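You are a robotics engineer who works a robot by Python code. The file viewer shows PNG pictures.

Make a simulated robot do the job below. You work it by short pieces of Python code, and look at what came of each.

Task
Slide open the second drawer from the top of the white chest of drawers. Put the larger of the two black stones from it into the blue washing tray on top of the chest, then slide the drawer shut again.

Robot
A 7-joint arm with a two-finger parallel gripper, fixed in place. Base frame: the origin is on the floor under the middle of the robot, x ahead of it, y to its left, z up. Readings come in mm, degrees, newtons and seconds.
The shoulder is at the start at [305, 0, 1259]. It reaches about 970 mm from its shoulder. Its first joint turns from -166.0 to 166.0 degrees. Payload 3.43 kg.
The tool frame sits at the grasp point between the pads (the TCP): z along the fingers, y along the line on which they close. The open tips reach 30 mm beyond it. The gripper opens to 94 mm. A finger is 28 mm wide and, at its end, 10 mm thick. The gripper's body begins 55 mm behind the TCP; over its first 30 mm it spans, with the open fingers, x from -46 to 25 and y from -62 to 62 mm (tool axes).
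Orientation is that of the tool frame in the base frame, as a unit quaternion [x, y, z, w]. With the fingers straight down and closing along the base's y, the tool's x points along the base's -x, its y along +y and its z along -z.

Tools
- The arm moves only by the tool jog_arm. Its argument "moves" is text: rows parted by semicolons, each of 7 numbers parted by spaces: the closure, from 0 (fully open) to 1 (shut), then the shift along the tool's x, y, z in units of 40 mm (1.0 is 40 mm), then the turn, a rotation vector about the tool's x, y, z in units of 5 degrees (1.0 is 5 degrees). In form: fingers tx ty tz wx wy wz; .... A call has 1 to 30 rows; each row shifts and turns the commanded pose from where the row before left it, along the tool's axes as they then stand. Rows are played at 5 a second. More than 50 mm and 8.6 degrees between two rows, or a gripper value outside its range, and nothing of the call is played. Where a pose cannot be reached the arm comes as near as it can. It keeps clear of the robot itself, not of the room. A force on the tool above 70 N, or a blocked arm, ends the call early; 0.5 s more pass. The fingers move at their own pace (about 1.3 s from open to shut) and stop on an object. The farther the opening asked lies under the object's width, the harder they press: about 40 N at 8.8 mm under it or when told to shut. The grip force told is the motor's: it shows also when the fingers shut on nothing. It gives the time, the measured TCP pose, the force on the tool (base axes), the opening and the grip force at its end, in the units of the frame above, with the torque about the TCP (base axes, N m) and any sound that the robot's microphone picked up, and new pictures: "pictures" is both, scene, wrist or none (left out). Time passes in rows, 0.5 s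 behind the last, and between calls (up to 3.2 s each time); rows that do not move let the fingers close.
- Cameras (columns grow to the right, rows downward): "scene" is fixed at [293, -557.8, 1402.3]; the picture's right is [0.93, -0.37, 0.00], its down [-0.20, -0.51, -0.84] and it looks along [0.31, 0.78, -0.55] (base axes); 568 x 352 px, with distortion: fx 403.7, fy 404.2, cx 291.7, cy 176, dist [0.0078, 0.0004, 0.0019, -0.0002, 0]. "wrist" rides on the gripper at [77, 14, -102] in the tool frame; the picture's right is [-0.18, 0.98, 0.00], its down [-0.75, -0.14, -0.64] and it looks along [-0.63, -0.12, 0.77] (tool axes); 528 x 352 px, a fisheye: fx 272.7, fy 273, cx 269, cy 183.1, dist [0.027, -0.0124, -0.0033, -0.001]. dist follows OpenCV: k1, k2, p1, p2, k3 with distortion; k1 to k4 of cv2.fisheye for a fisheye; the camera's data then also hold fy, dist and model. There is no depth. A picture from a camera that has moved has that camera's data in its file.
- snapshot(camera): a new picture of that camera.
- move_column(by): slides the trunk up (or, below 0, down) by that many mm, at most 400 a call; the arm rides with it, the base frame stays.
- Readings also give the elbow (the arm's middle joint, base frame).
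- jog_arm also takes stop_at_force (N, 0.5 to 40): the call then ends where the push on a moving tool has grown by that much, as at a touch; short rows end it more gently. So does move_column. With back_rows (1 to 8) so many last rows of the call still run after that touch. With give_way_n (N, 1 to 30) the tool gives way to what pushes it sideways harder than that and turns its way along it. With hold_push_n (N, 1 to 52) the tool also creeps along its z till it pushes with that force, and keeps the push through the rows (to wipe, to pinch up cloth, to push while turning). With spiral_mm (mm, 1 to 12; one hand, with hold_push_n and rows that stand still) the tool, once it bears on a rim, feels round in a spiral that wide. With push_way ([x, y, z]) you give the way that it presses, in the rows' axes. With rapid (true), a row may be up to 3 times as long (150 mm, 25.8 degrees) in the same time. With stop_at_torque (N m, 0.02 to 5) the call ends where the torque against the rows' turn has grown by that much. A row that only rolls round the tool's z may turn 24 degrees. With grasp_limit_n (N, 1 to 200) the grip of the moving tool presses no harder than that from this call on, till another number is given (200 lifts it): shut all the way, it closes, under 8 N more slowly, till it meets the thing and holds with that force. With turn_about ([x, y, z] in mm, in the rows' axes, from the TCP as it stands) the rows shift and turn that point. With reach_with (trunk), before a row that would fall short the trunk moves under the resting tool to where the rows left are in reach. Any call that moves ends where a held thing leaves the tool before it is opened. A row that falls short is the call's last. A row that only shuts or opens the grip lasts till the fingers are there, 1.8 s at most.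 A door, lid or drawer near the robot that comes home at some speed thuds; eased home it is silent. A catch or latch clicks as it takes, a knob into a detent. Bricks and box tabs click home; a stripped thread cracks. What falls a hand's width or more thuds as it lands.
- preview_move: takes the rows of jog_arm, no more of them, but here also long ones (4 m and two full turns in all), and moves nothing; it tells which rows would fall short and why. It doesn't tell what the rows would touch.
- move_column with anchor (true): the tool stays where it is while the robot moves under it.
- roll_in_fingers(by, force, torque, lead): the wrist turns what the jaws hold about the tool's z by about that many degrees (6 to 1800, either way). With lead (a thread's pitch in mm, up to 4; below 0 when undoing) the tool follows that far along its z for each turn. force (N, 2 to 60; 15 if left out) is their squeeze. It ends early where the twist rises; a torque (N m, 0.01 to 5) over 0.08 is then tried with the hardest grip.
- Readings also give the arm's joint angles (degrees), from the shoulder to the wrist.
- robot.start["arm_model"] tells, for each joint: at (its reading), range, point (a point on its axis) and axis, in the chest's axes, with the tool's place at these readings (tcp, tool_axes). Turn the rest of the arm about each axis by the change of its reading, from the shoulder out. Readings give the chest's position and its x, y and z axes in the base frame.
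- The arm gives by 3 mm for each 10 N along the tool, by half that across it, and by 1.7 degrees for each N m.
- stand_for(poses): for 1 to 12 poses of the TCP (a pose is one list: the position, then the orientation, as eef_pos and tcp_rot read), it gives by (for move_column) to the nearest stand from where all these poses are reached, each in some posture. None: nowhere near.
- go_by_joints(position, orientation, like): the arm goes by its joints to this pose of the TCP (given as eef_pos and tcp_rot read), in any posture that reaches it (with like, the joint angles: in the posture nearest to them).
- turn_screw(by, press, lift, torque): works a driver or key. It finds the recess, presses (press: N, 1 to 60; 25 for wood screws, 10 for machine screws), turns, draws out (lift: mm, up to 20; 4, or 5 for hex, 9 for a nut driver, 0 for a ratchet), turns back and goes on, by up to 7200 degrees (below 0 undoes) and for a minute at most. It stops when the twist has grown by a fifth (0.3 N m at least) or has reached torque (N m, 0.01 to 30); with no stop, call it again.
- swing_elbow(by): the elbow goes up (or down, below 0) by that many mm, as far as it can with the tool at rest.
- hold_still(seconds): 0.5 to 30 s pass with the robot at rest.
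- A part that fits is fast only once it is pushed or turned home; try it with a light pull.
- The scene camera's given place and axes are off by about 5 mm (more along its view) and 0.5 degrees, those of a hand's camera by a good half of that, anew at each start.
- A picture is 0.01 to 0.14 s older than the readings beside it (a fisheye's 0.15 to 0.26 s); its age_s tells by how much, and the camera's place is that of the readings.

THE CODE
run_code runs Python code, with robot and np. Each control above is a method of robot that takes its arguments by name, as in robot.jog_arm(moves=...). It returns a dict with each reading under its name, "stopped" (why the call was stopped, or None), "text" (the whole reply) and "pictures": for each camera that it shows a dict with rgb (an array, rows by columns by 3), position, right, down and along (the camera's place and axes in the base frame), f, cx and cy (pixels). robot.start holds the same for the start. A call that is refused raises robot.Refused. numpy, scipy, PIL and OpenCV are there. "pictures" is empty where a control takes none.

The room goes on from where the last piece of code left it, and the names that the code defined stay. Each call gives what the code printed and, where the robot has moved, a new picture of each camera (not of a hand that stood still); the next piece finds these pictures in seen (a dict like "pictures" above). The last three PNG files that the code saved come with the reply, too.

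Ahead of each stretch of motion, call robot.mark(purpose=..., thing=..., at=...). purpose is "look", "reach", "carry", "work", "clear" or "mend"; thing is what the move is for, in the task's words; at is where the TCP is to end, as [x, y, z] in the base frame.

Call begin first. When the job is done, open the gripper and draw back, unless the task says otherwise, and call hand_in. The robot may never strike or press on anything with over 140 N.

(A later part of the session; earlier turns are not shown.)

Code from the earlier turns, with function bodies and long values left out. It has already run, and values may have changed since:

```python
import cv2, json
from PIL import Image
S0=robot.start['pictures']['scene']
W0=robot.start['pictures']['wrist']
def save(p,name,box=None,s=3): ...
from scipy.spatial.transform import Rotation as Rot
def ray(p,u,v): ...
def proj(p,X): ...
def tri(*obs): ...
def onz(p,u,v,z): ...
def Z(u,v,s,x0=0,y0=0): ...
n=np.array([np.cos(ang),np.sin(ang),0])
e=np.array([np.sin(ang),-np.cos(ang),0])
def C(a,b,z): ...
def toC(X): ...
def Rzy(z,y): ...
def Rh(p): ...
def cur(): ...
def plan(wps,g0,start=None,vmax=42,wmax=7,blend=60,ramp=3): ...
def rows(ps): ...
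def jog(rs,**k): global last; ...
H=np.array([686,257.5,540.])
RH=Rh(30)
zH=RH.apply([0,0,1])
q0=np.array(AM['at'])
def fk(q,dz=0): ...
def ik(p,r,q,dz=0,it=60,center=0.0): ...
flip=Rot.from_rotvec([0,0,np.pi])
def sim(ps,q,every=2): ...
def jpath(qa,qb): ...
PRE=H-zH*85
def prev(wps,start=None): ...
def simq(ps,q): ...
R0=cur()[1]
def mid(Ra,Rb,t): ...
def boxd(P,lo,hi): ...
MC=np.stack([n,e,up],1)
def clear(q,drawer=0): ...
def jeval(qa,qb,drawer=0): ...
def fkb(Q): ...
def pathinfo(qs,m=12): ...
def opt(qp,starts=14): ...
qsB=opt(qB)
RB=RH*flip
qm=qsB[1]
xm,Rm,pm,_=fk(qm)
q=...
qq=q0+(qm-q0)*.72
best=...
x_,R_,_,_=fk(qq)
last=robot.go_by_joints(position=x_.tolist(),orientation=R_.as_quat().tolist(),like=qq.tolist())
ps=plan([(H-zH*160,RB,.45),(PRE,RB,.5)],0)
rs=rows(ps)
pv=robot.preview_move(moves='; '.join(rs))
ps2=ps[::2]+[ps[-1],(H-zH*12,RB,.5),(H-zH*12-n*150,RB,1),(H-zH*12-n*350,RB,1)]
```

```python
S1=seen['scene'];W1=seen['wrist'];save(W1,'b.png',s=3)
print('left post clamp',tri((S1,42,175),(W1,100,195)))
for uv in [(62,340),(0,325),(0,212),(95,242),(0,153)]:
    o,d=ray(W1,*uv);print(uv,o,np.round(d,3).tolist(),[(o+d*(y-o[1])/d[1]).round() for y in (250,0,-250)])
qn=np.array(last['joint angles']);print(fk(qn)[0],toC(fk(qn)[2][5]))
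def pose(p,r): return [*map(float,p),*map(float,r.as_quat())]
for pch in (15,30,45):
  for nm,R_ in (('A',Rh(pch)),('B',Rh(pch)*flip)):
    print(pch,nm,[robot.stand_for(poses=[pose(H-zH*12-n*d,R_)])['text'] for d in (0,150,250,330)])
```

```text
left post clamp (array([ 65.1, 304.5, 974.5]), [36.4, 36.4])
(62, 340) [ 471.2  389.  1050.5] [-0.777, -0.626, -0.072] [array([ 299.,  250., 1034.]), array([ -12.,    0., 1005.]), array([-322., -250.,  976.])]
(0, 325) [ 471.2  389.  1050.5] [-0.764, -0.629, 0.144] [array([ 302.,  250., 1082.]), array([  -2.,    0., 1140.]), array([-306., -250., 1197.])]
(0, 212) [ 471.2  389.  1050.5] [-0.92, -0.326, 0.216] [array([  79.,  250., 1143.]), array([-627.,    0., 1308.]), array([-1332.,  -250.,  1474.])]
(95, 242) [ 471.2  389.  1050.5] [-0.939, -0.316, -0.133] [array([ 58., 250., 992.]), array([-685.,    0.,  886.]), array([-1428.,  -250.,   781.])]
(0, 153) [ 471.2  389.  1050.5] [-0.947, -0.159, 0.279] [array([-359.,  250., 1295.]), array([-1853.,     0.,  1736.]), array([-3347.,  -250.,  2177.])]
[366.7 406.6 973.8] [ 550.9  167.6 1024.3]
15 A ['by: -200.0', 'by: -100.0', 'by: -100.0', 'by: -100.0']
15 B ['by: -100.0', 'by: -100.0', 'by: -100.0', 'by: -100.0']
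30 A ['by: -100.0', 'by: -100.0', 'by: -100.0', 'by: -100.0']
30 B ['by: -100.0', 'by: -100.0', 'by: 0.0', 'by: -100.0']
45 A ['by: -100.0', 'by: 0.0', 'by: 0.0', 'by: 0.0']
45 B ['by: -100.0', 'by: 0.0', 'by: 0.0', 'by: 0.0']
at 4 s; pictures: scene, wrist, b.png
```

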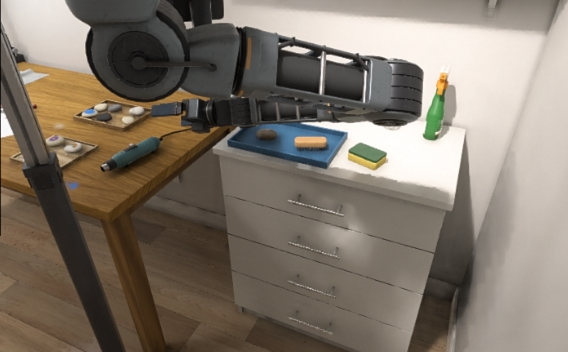

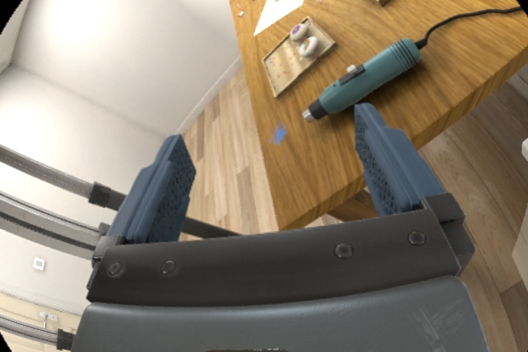

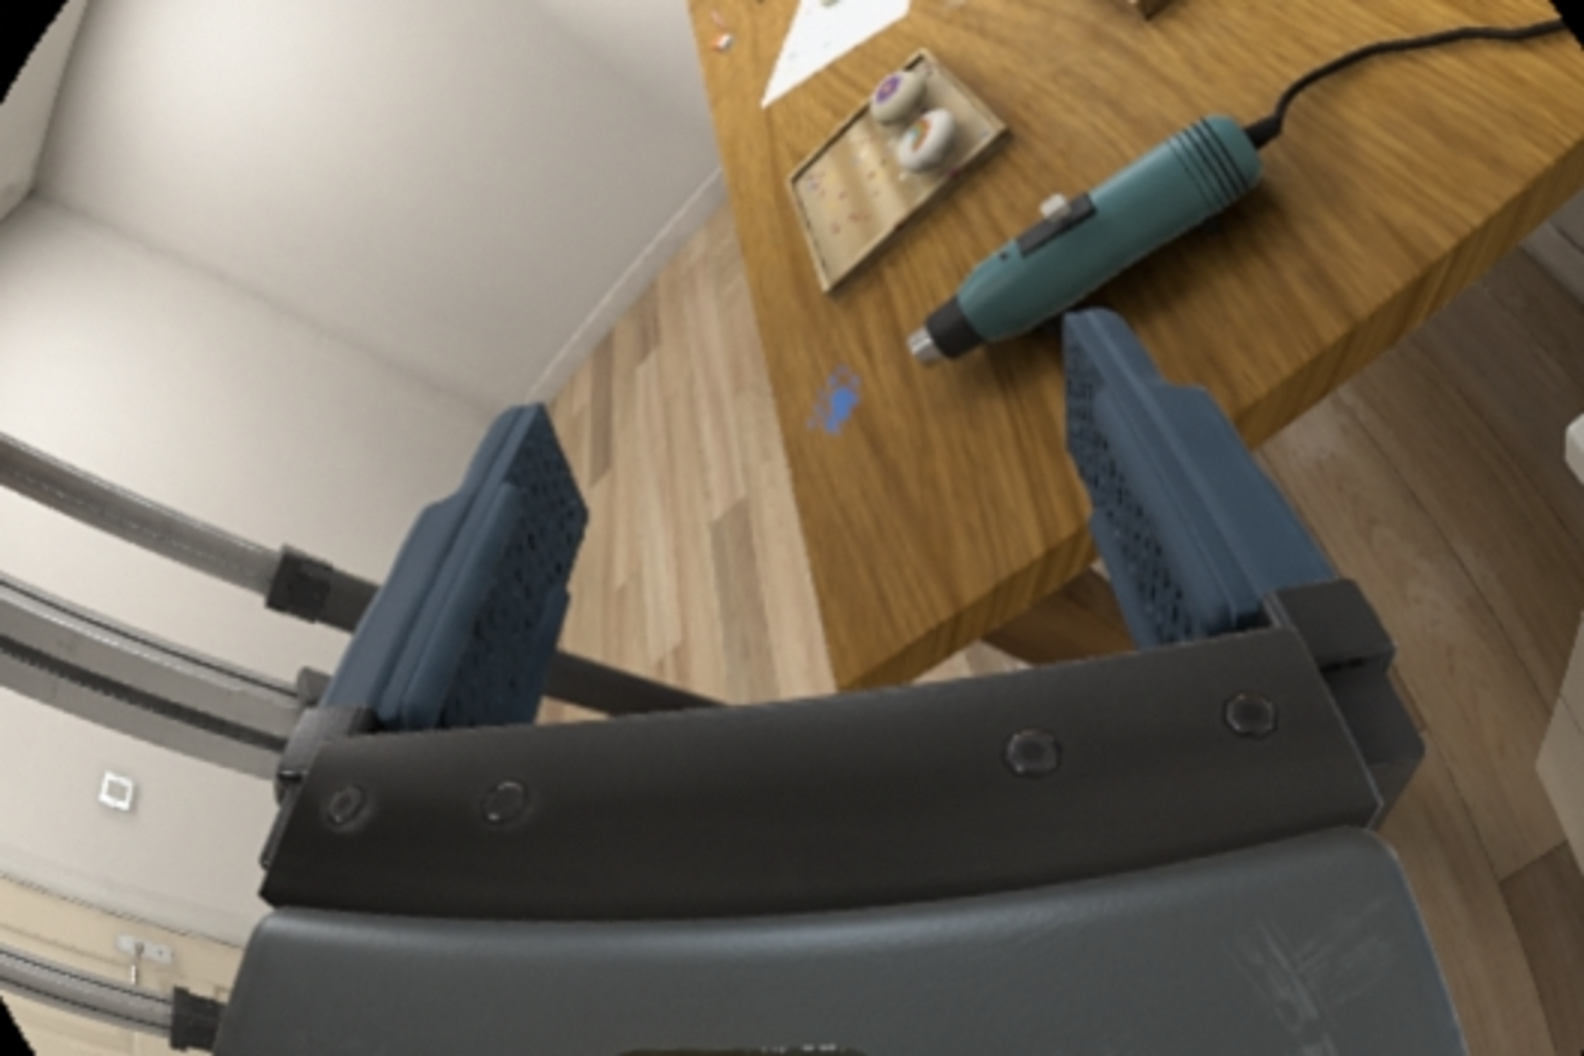

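```python
def RG(p,psi): return Rh(p)*flip*Rot.from_rotvec([0,-np.radians(psi),0])
print(np.round(RG(30,30).as_matrix().T@MC,2).tolist())
for pch in (20,30):
  for psi in (15,25,35):
    for de in (0,25):
        R_=RG(pch,psi);z_=R_.apply([0,0,1]);G=H+e*de-z_*12
        ps=plan([(G-z_*130,R_,.5),(G,R_,.5)],0,vmax=48,wmax=8,ramp=0)
        k=len(ps)-1
        ps+=[(G-n*d,R_,1) for d in np.arange(40,361,40)]
        print(pch,psi,de,k,simq(ps[:k+1],qn)[:3],simq(ps,qn)[0],'\n    ',robot.preview_move(moves='; '.join(rows(ps)))['text'][:170])
```

```text
[[0.43, 0.87, -0.25], [-0.5, 0.0, -0.87], [0.75, -0.5, -0.43]]
20 15 0 16 (array([  54.9,   21.3, -117.8,   55.3,   -6. ,   25.6,  -60.3]), np.float64(0.0), np.float64(0.052)) [ 164.    31.1 -147.    69.2  -79.7   73.8  -39. ] 
     would fall short: row 9, 20, 21, 22, 23, 24, 25 (row 9: joint 3 at its end (1 is at the shoulder); short by 38.0 mm and 8.0 degrees; another posture of the arm reaches th
20 15 25 16 (array([  49.6,   25. , -117.8,   53. ,    3.6,   27.7,  -63.8]), np.float64(0.0), np.float64(0.007)) [ 153.4   31.5 -147.    67.2  -72.7   70.3  -39.2] 
     would fall short: row 20, 21, 22, 23, 24, 25 (row 20: joint 3 at its end (1 is at the shoulder); short by 11.0 mm and 0.0 degrees; another posture of the arm reaches the 
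20 25 0 16 (array([  37.9,   29.6, -119.9,   48.1,    8.2,   35.5,  -59.4]), np.float64(2.2), np.float64(0.0)) [ 143.7   32.3 -147.    65.5  -71.2   72.6  -38.5] 
     every row is in reach
20 25 25 16 (array([  35.6,   31.3, -119.5,   44.8,    9.8,   38.5,  -58.1]), np.float64(3.0), np.float64(0.0)) [ 126.3   36.2 -147.    63.2  -54.2   65.3  -42.9] 
     every row is in reach
20 35 0 15 (array([  23.6,   33.3, -120.7,   36. ,   12.4,   49. ,  -53.3]), np.float64(4.7), np.float64(0.0)) [ 119.2   35.8 -147.    60.9  -55.2   69.6  -41.9] 
     every row is in reach
20 35 25 15 (array([  20.3,   34. , -120. ,   29.9,   14. ,   53.7,  -51.7]), np.float64(5.1), np.float64(0.0)) [ 108.2   38.1 -147.    58.   -43.4   67.3  -45.9] 
     every row is in reach
30 15 0 17 (array([  51.4,   28.5, -124.5,   64.2,    4.6,   10.8,  -58.8]), np.float64(0.0), np.float64(0.011)) [ 164.    35.4 -147.    79.6  -88.1   65.3  -26.7] 
     would fall short: row 20, 21, 22, 23, 24, 25, 26 (row 20: joint 3 at its end (1 is at the shoulder); short by 4.0 mm and 0.0 degrees; another posture of the arm reaches t
30 15 25 17 (array([  49. ,   30.9, -123.8,   62.3,    6.6,   13.1,  -57.8]), np.float64(0.8), np.float64(0.001)) [ 161.2   33.2 -147.    77.5  -88.    66.6  -25.8] 
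     would fall short: row 21, 22, 23, 24, 25, 26 (row 21: joint 3 at its end (1 is at the shoulder); short by 18.0 mm and 0.0 degrees; another posture of the arm reaches the 
30 25 0 16 (array([  38.3,   35.5, -126.4,   57.6,   10.5,   22.3,  -51.9]), np.float64(2.6), np.float64(0.001)) [ 153.    33.1 -147.    75.3  -87.4   71.   -24.2] 
     every row is in reach
30 25 25 16 (array([  36.8,   37.3, -126.6,   54.9,   11.7,   25.3,  -50.6]), np.float64(3.2), np.float64(0.001)) [ 133.7   37.5 -147.    73.1  -71.4   60.9  -26.2] 
     every row is in reach
30 35 0 16 (array([  26.6,   39.4, -128.8,   47.3,   13.9,   36.8,  -45.1]), np.float64(4.0), np.float64(0.001)) [ 125.4   37.3 -147.    70.2  -69.5   65.2  -25.8] 
     every row is in reach
30 35 25 16 (array([  25.2,   40.3, -129.1,   43.3,   14.7,   40.5,  -43.7]), np.float64(4.3), np.float64(0.001)) [ 112.7   40.6 -147.    67.6  -56.2   60.3  -29.9] 
     every row is in reach
at 4 s; pictures: scene, wrist
```

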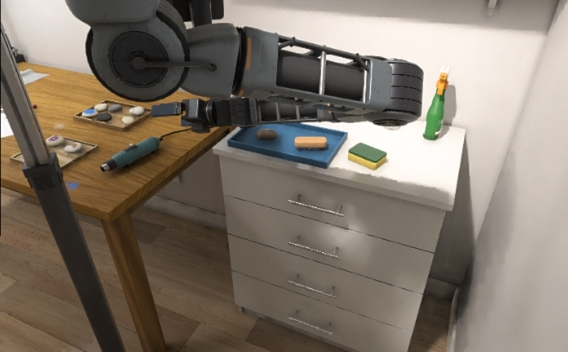

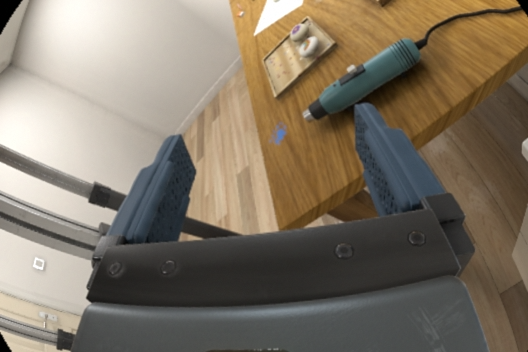

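```python
RD=RG(25,30);zD=RD.apply([0,0,1]);G=H+e*15-zD*10
ps=plan([(G-zD*150,RD,.5),(G-zD*75,RD,.55)],0);rs=rows(ps);print(len(rs))
pv=robot.preview_move(moves='; '.join(rs));print(pv['text'])
q=qn;cl=[]
for p,r,g in ps: q,_=ik(p,r,q);cl.append(clear(q))
print(np.array(cl).round().T)
if 'every row' in pv['text']:
    robot.mark(purpose='reach',thing='handle of the second drawer from the top',at=G.round().tolist())
    jog(rs)
```

```text
20
every row is in reach
[[116. 111. 100.  87.  73.  67.  69.  58.  54.  61.  70.  79.  83.  78.  73.  68.  59.  43.  26.  10.   2.]
 [258. 258. 259. 262. 265. 270. 276. 283. 291. 299. 308. 317. 321. 316. 311. 306. 297. 281. 264. 248. 240.]
 [187. 186. 184. 185. 194. 210. 231. 250. 268. 290. 315. 344. 374. 406. 438. 470. 494. 502. 497. 487. 482.]
 [217. 220. 226. 237. 253. 272. 292. 314. 337. 361. 382. 401. 420. 440. 460. 481. 498. 506. 508. 504. 498.]
 [557. 549. 534. 510. 478. 446. 416. 390. 366. 346. 329. 316. 305. 298. 294. 292. 295. 302. 311. 318. 323.]]
clock: 8.5
eef_pos: [677.7, 167.6, 572.4]
tcp_rot: [0.806, -0.187, 0.0, -0.562]
ft_force: [0.2, 0.5, 0.0]
ft_torque: [-0.01, -0.04, -0.01]
width: 42.7
grip_force: 0.2
joint angles: [48.1, 42.5, -136.0, 61.5, 10.6, 34.0, -52.7]
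elbow: [492.6, -169.5, 943.0]
joints allow a turn about the tool's z of: [240.0, -150.0]
trunk travel left (down, up): [-374.0, 116.0]
chest position: [306.9, 1.2, 1257.6]
chest axes: [[1.0, 0.0001, -0.0014], [-0.0001, 1.0, 0.0], [0.0014, 0.0, 1.0]]
C [599.6 357.6 572.4]
at 9 s; pictures: scene, wrist
```

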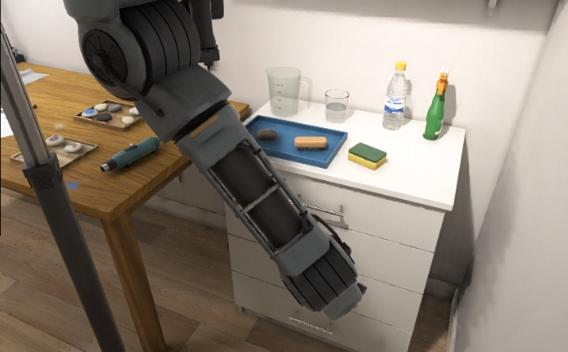

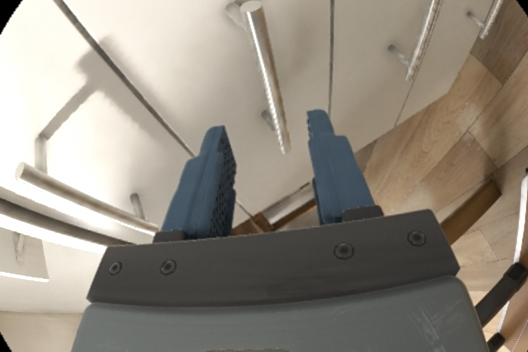

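```python
S2=seen['scene'];W2=seen['wrist']
def overlay(p,pts,name,box=None,s=3):
    im=Image.fromarray(p['rgb']);box=box or (0,0,im.width,im.height);im=im.crop(box)
    im=np.array(im.resize((im.width*s,im.height*s),Image.BICUBIC))
    for u,v in proj(p,pts): cv2.circle(im,(int((u-box[0]+.5)*s),int((v-box[1]+.5)*s)),4,(255,0,0),1)
    Image.fromarray(im).save(name)
overlay(W2,[[627.2,315.1,541.7],[745.1,200,538.5],[666.4,326.2,541.1],[755.5,235.6,541.3],[625.9,315.5,703.3],[742.7,199.3,367.4],H+e*15],'a.png')
save(W2,'b.png',(190,0,350,170),7)
```

```text
at 9 s; pictures: a.png, b.png
```

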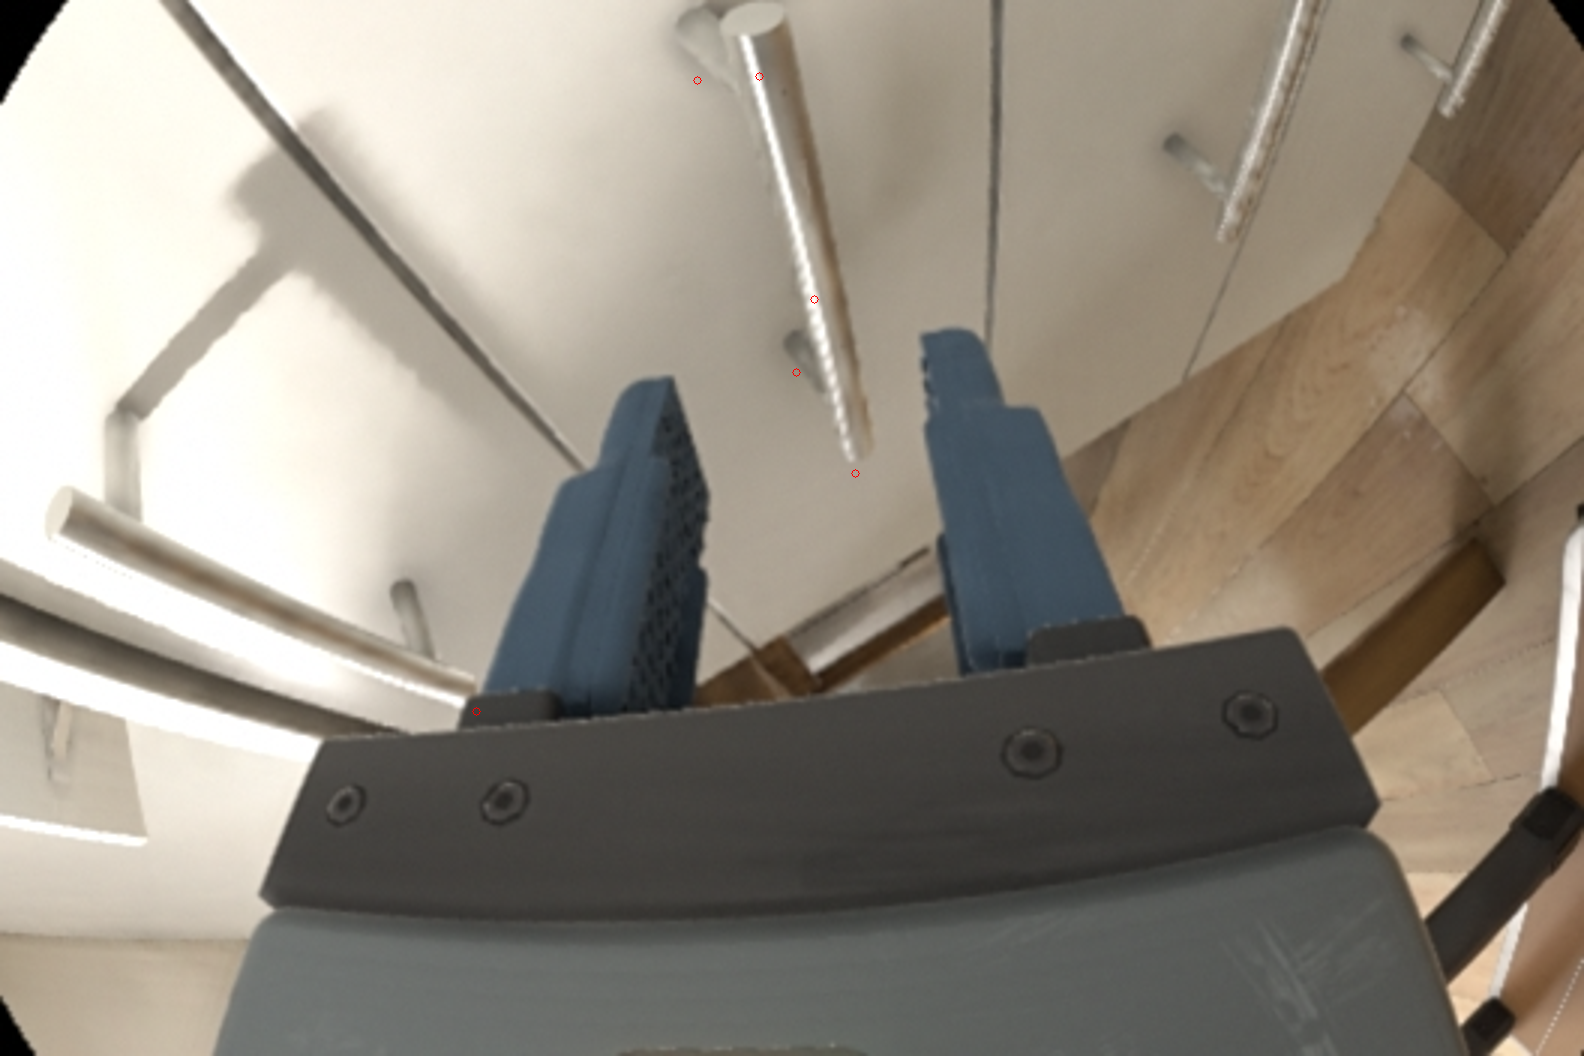

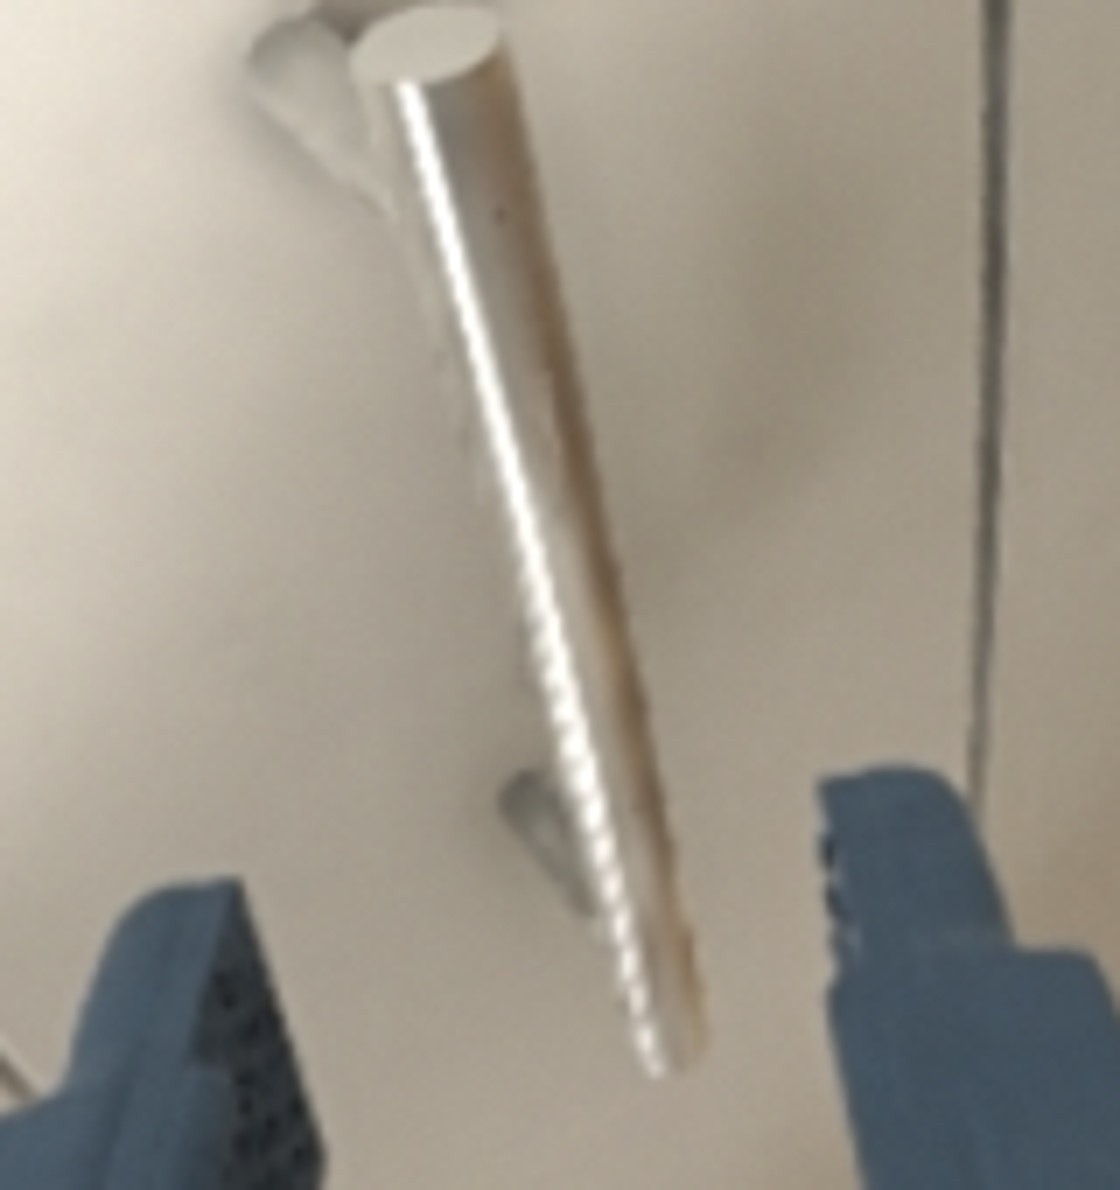

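```python
obs={'h2R':((557,625),(222,868),(426,44)),'h2L':((145,503),(452,575),(672,1055)),'p2R':((537,548),(322,872),(298,62)),'p2L':((232,458),(508,655),(528,800))}
for k,(s,w0,w2) in obs.items():
    a=(S0,*Z(*s,8,270,180));b=(W0,*Z(*w0,8,200,90));c=(W2,*Z(*w2,7,190,0))
    for nm,o in (('all',(a,b,c)),('w0w2',(b,c)),('s w2',(a,c)),('s w0',(a,b))):
        X,r=tri(*o);print(k,nm,toC(X),r)
X,r=tri((S0,*Z(585,287,8,270,180)),(W2,*Z(60,512,3)));print('h1R',toC(X),r)
X,r=tri((W0,*Z(498,995,8,200,90)),(W2,*Z(402,590,3)));print('p1L',toC(X),r)
X,r=tri((W0,*Z(510,395,8,200,90)),(W2,*Z(1175,145,3)));print('p3L',toC(X),r)
X,r=tri((W0,*Z(463,328,8,200,90)),(W2,*Z(1229,238,3)));print('h3L',toC(X),r)
print(toC(W2['position']))
```

```text
h2R all [673.1 386.7 535.7] [4.7, 2.6, 4.8]
h2R w0w2 [672.7 390.7 534. ] [2.2, 2.2]
h2R s w2 [683.4 382.2 530. ] [3.2, 3.2]
h2R s w0 [669.1 383.  540.5] [0.5, 0.5]
h2L all [670.1 218.3 538.1] [3.1, 2.7, 3.1]
h2L w0w2 [670.1 221.8 536.6] [1.7, 1.7]
h2L s w2 [674.8 213.8 535.4] [1.0, 1.0]
h2L s w0 [666.2 217.  542.6] [0.0, 0.0]
p2R all [707.5 367.5 535.8] [5.3, 4.0, 5.7]
p2R w0w2 [706.7 371.8 533.5] [3.3, 3.3]
p2R s w2 [719.3 362.9 530.6] [3.6, 3.6]
p2R s w0 [702.6 363.2 541.2] [1.8, 1.8]
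p2L all [707.7 238.8 536.3] [3.4, 4.0, 4.0]
p2L w0w2 [707.1 242.1 534.5] [3.1, 3.1]
p2L s w2 [714.4 234.3 533.8] [1.3, 1.3]
p2L s w0 [703.1 236.9 540.9] [1.7, 1.7]
h1R [672.9 386.7 700.5] [5.1, 5.1]
p1L [707.1 244.8 697.5] [2.9, 2.9]
p3L [705.2 242.  356.6] [3.4, 3.4]
h3L [668.1 223.9 359.5] [0.9, 0.9]
[548.9 474.7 581.5]
at 9 s; pictures: none, as the robot has not moved
```

```python
def toolcam(p,pos,rot):
    q=dict(p);q['position']=rot.inv().apply(p['position']-pos)
    for k in ('right','down','along'): q[k]=rot.inv().apply(p[k])
    return q
T2=toolcam(W2,*cur());T0=toolcam(W0,np.array(robot.start['eef_pos']),Rot.from_quat(robot.start['tcp_rot']))
print(T2['position'],T0['position'])
def fpts(w): return [[x,s*w/2,z] for s in (-1,1) for x in (-14,0,14) for z in (30,0)]+[[25,-50,-55],[25,50,-55],[25,0,-55]]
overlay(T2,fpts(42.7),'a.png',(60,80,480,300),4);overlay(T0,fpts(94),'b.png',(60,80,480,300),4)
for T,w,a,b in ((T2,42.7,(670,378),(922,333)),(T0,94,(541,403),(1065,317)),(T0,0,(506,802),(1032,752)),(T0,0,(346,805),(1251,714)),(T0,0,(322,741),(1294,627))):
    o,d1=ray(T,*Z(*a,3));o,d2=ray(T,*Z(*b,3))
    zz=30 if w else -58
    print(w,o+d1*(zz-o[2])/d1[2],o+d2*(zz-o[2])/d2[2])
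```

```text
[  77.1   13.3 -101.3] [  76.3   15.2 -101.7]
42.7 [ 13.8 -24.3  30. ] [14.2 21.5 30. ]
94 [ 13. -48.  30.] [12.5 49.8 30. ]
0 [ 12.7 -28.6 -58. ] [ 12.5  24.4 -58. ]
0 [ 12.8 -50.5 -58. ] [ 12.4  46.5 -58. ]
0 [ 24.5 -45.4 -58. ] [ 24.1  48.2 -58. ]
at 9 s; pictures: a.png, b.png
```

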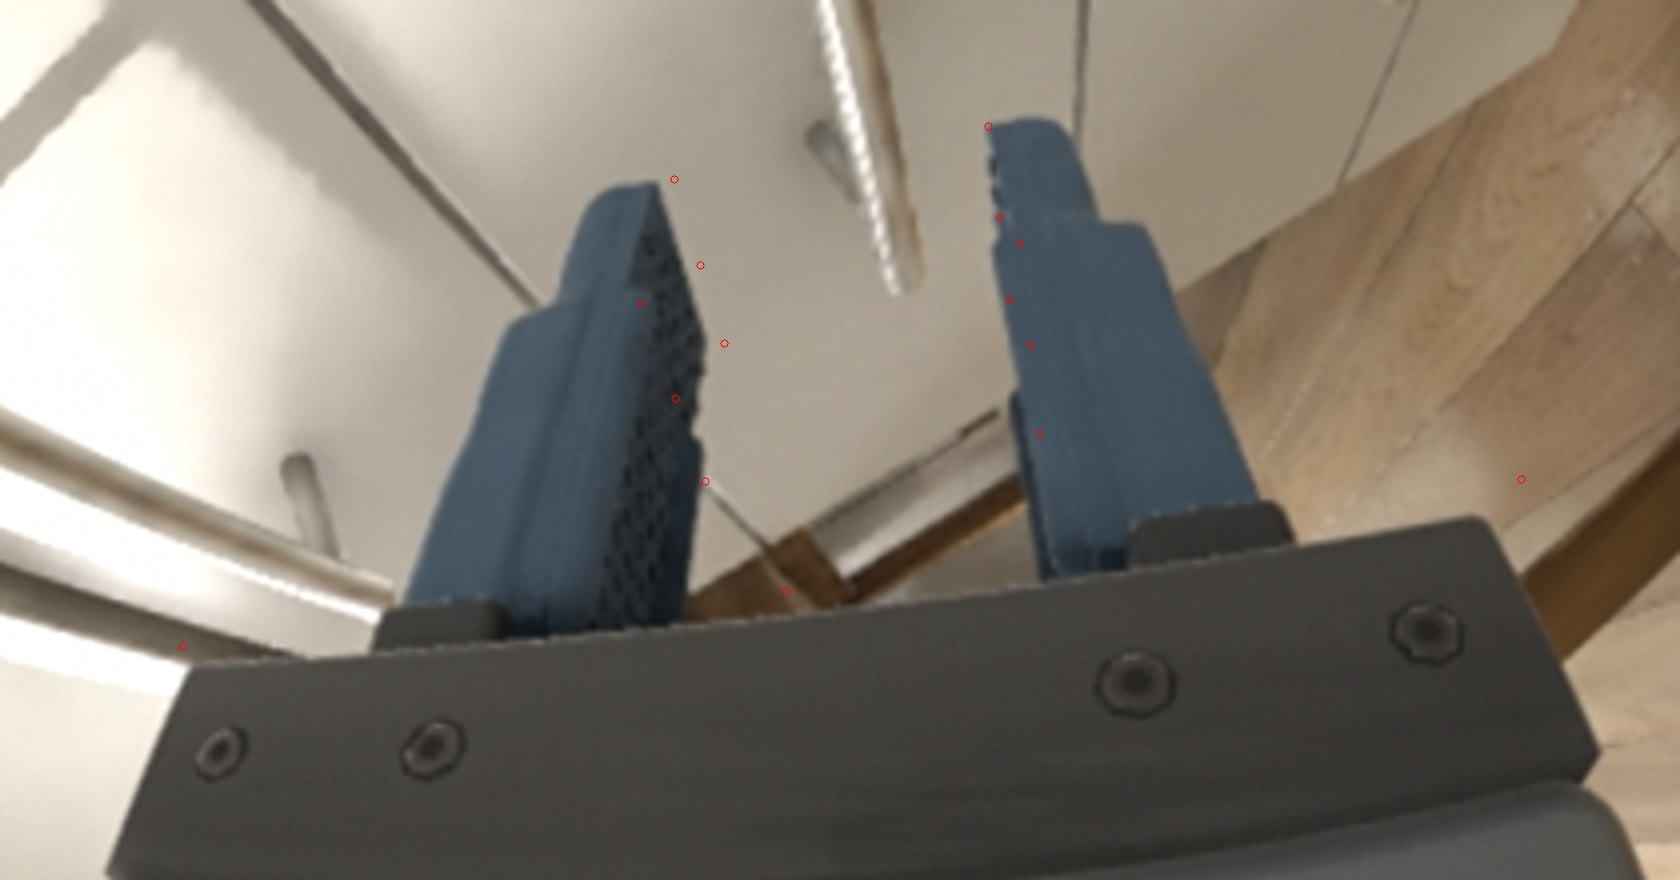

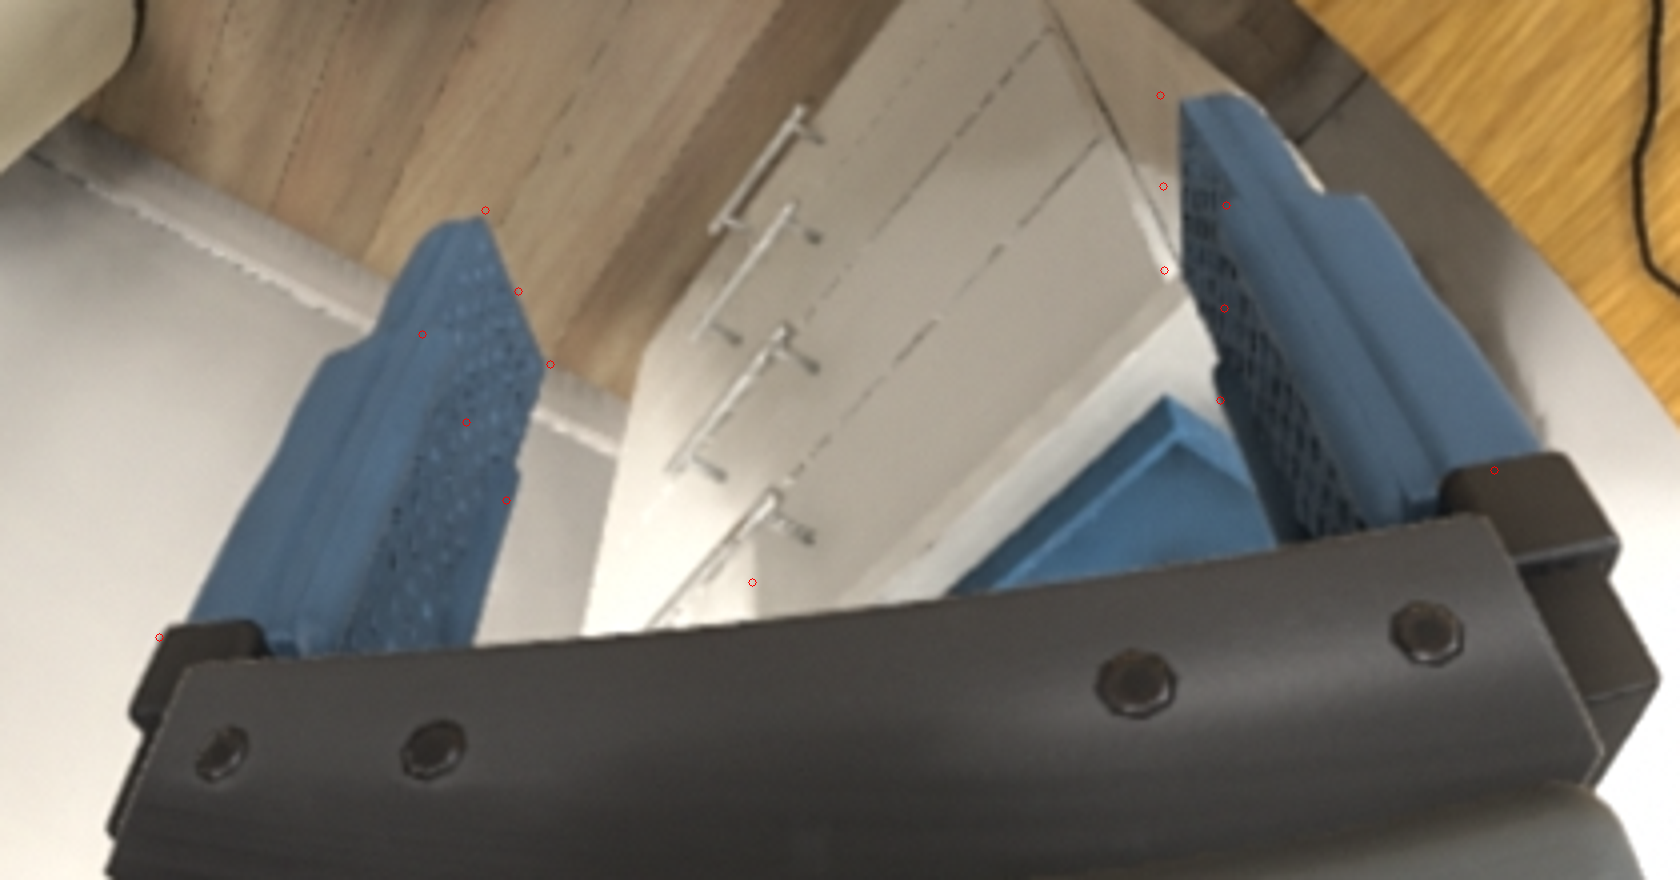

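```python
HB=C(671,320,535.5);G=HB-zD*12
ps=plan([(G-zD*40,RD,.63),(G,RD,.63)],.63,vmax=22,ramp=2,blend=15);rs=rows(ps)
robot.mark(purpose='reach',thing='handle of the second drawer from the top',at=G.round().tolist())
jog(rs+['0.63 0 0 0 0 0 0','1 0 0 0 0 0 0','1 0 0 0 0 0 0'])
print(toC(G))
```

```text
clock: 11.0
eef_pos: [698.4, 233.5, 539.0]
tcp_rot: [0.807, -0.185, -0.004, -0.561]
ft_force: [-1.9, -0.1, -0.2]
mean force: [-0.6, -0.36, 0.26]
ft_torque: [-0.05, -0.01, 0.01]
width: 14.7
grip_force: 39.6
joint angles: [29.7, 35.2, -123.1, 43.6, 11.0, 38.6, -50.7]
elbow: [508.0, -76.5, 919.0]
joints allow a turn about the tool's z of: [240.0, -140.0]
trunk travel left (down, up): [-374.0, 116.0]
chest position: [306.9, 1.4, 1257.5]
chest axes: [[1.0, 0.0, -0.0014], [0.0, 1.0, -0.0002], [0.0014, 0.0002, 1.0]]
C [660.7 325.3 539. ]
[661.6 326.  539.9]
at 11 s; pictures: scene, wrist
```

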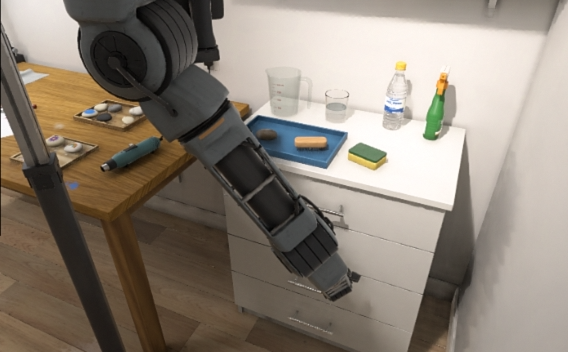

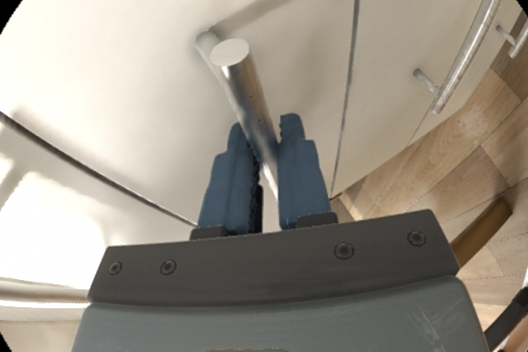

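```python
P0,R_=cur();PCLOSED=P0.copy()
print(robot.preview_move(moves='; '.join(rows(plan([(P0-n*340,R_,1)],1,vmax=15,ramp=2))))['text'])
robot.mark(purpose='work',thing='second drawer from the top',at=(P0-n*300).round().tolist())
jog(rows(plan([(P0-n*180,R_,1)],1,vmax=16,ramp=3)),give_way_n=10,pictures='scene')
S3=last['pictures']['scene'];save(S3,'a.png',(130,130,470,352),4)
```

```text
every row is in reach
clock: 14.4
eef_pos: [572.5, 107.8, 540.3]
tcp_rot: [0.805, -0.186, 0.001, -0.563]
ft_force: [3.6, 1.7, 4.8]
ft_torque: [0.12, 0.02, 0.12]
width: 11.9
grip_force: 40.2
joint angles: [69.5, 39.3, -147.8, 64.1, -0.8, 37.9, -55.4]
elbow: [405.1, -209.3, 927.8]
joints allow a turn about the tool's z of: [220.0, -150.0]
trunk travel left (down, up): [-374.0, 116.0]
chest position: [306.6, 1.1, 1257.6]
chest axes: [[1.0, 0.0, -0.0012], [0.0, 1.0, 0.0001], [0.0012, -0.0001, 1.0]]
C [482.8 326.1 540.3]
at 14 s; pictures: scene, wrist, a.png
```

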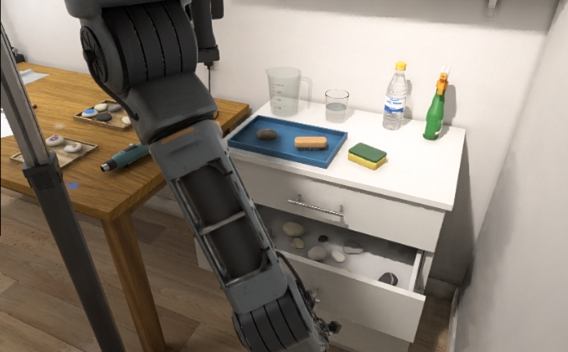

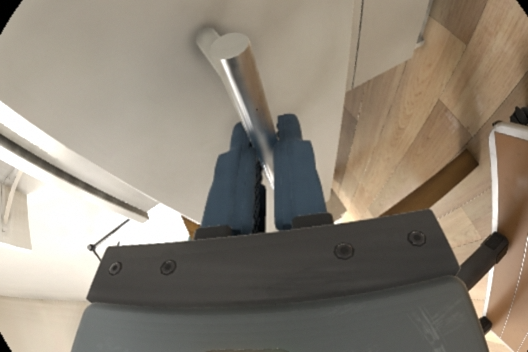

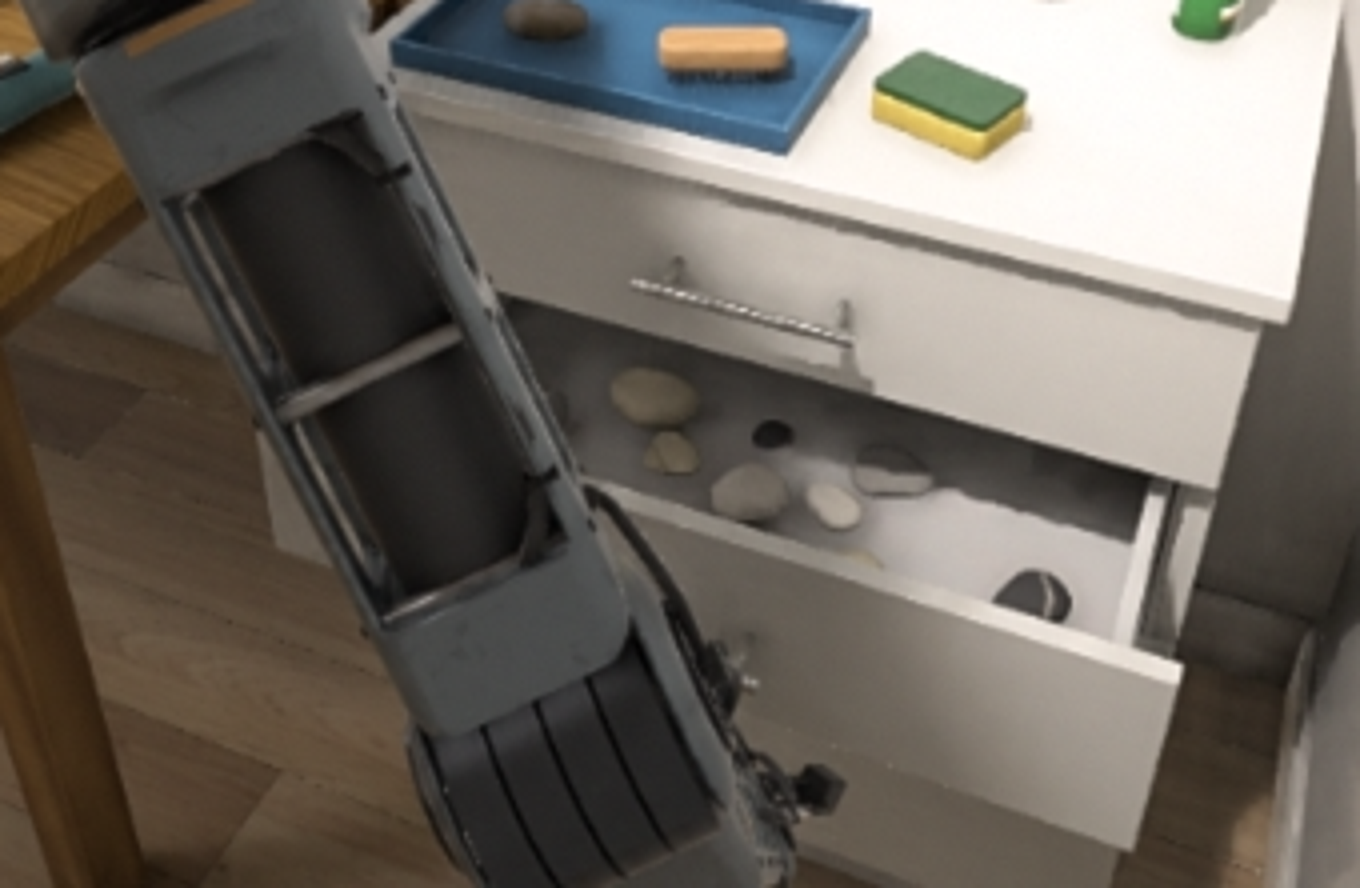

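```python
for k,a in {'small black':(773,434),'striped':(1035,598),'big tan':(655,397),'grey':(892,470)}.items(): print(k,toC(onz(S3,*Z(*a,4,130,130),490)))
P1,R_=cur()
rs=rows(plan([(P1-n*130,R_,1)],1,vmax=5,ramp=1))
pv=robot.preview_move(moves='; '.join(rs));print(len(rs),pv['text'])
if 'every row' in pv['text']:
    jog(rs,give_way_n=10,stop_at_force=15,pictures='scene')
    S4=last['pictures']['scene'];save(S4,'a.png',(130,130,470,352),4)
```

```text
small black [784.3 292.3 490. ]
striped [694.1 530.8 490. ]
big tan [787.8 183.7 490. ]
grey [782.7 395.4 490. ]
27 every row is in reach
clock: 20.2
eef_pos: [480.1, 16.5, 539.5]
tcp_rot: [0.806, -0.184, -0.002, -0.562]
ft_force: [7.9, -2.3, 4.9]
ft_torque: [0.04, -0.16, 0.01]
width: 11.9
grip_force: 39.8
joint angles: [112.8, 36.4, -147.6, 66.5, -51.5, 55.8, -35.2]
elbow: [244.0, -203.9, 916.3]
joints allow a turn about the tool's z of: [200.0, -140.0]
trunk travel left (down, up): [-374.0, 116.0]
chest position: [306.5, 0.8, 1257.7]
chest axes: [[1.0, 0.0, -0.0011], [0.0, 1.0, 0.0003], [0.0011, -0.0003, 1.0]]
C [352.9 326.  539.5]
at 20 s; pictures: scene, wrist, a.png
```

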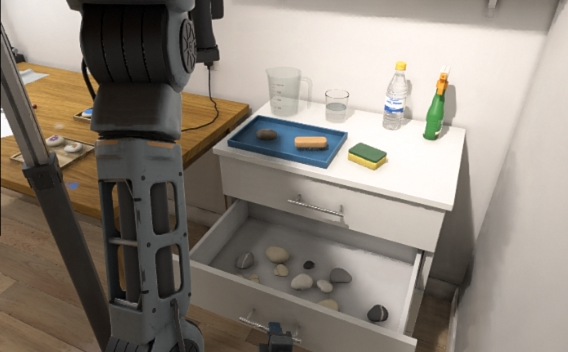

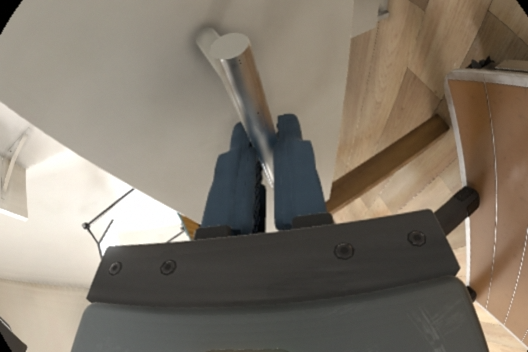

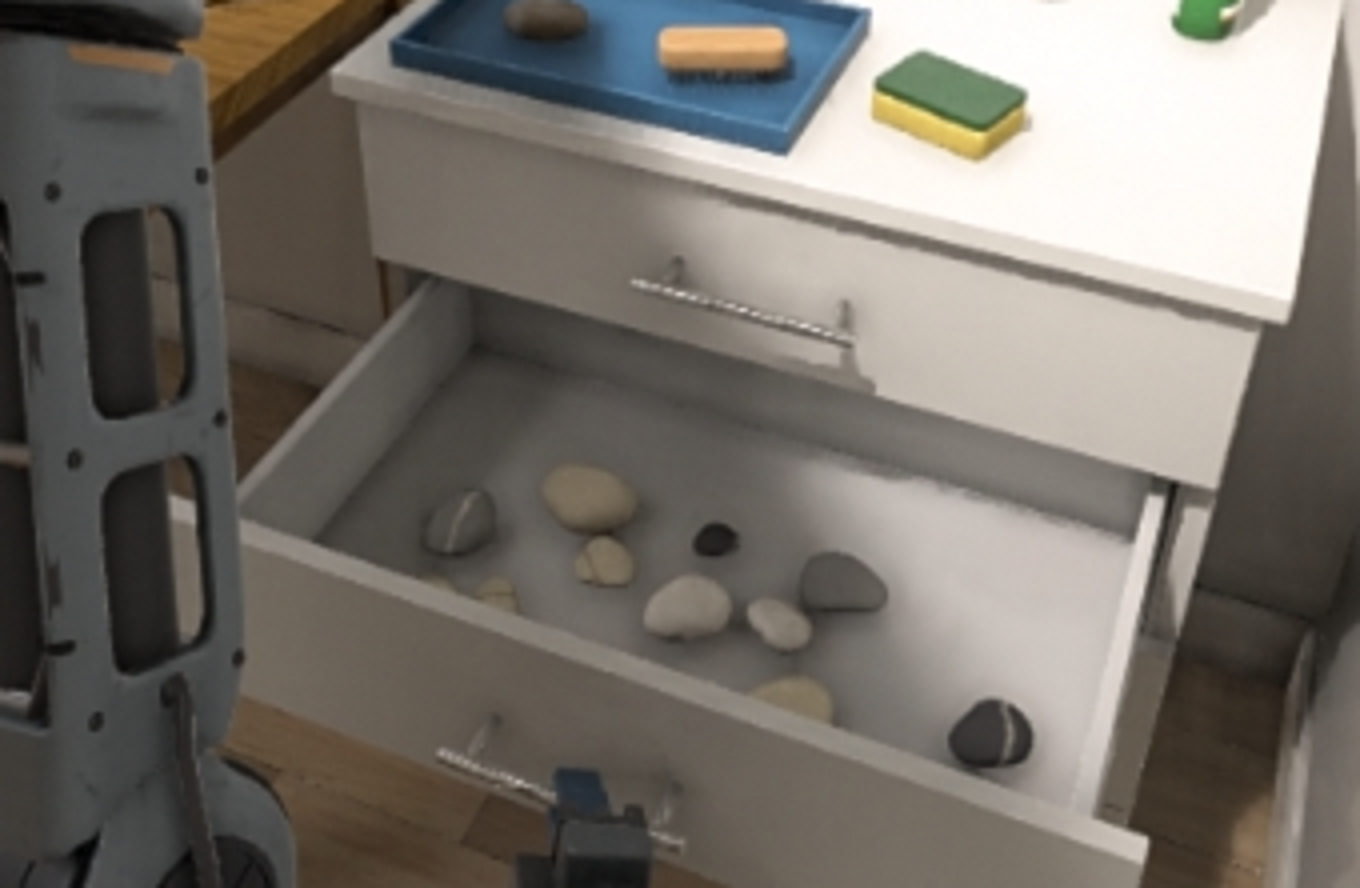

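```python
POPEN=cur()[0].copy()
ims=[robot.snapshot(camera='scene')['pictures']['scene']['rgb'].astype(float) for i in range(4)]
S4m=dict(S4);S4m['rgb']=np.mean(ims,0).round().astype(np.uint8)
save(S4m,'a.png',(290,235,440,352),9);save(S4m,'b.png',(215,55,365,175),9)
def onn(p,u,v,nn):
    o,d=ray(p,u,v);return o+d*(nn-o@n)/(d@n)
S3s=dict(S3);S3s['position']=S3['position']+(POPEN-P1)
f4=lambda u,v:Z(u,v,4,130,130)
for k,a,b in (('small black',(773,434),(716,539)),('big tan',(655,397),(589,498)),('grey',(892,470),(842,582)),('white',(832,506),(779,624))):
    X,r=tri((S3s,*f4(*a)),(S4,*f4(*b)));print(k,toC(X),r)
print('right wall top at chest front',toC(onn(S4,*f4(1152,476),707)),toC(onn(S4,*f4(1168,480),707)))
print('front panel top right outer',toC(onn(S4,*f4(1143,868),399)))
for z in (570,585,600):
    print(z,'wall inner top',toC(onz(S4,*f4(1073,805),z)),toC(onz(S4,*f4(1148,495),z)),'left inner',toC(onz(S4,*f4(245,510),z)),toC(onz(S4,*f4(442,282),z)))
for z in (465,475,485):
    print(z,'floor left',toC(onz(S4,*f4(472,348),z)),toC(onz(S4,*f4(315,538),z)))
for a in ((948,738),(1034,738),(991,700),(991,768),(991,734)): print('stone',toC(onz(S4,*f4(*a),492)))
```

```text
small black [660.6 290.4 483.5] [0.1, 0.1]
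big tan [644.5 189.4 501.8] [0.0, 0.0]
grey [649.2 395.9 492.6] [0.1, 0.1]
white [603.2 362.1 480. ] [1.0, 1.0]
right wall top at chest front [707.  591.3 624. ] [707.  602.  624.4]
front panel top right outer [399.  634.7 626.4]
570 wall inner top [466.5 592.4 570. ] [747.6 591.  570. ] left inner [472.1  -0.6 570. ] [766.8  -7.  570. ]
585 wall inner top [454.9 592.5 585. ] [730.8 591.2 585. ] left inner [460.3  10.2 585. ] [749.6   4.  585. ]
600 wall inner top [443.1 592.7 600. ] [714.  591.4 600. ] left inner [448.5  21.2 600. ] [732.5  15.  600. ]
465 floor left [809.7  -8.5 465. ] [551.3  -7.5 465. ]
475 floor left [799.1  -2.  475. ] [543.5  -1.  475. ]
485 floor left [788.5   4.6 485. ] [535.6   5.5 485. ]
stone [545.6 504.  492. ]
stone [568.9 557.1 492. ]
stone [588.2 523.1 492. ]
stone [533.9 536.2 492. ]
stone [560.4 529.8 492. ]
at 20 s; pictures: a.png, b.png
```

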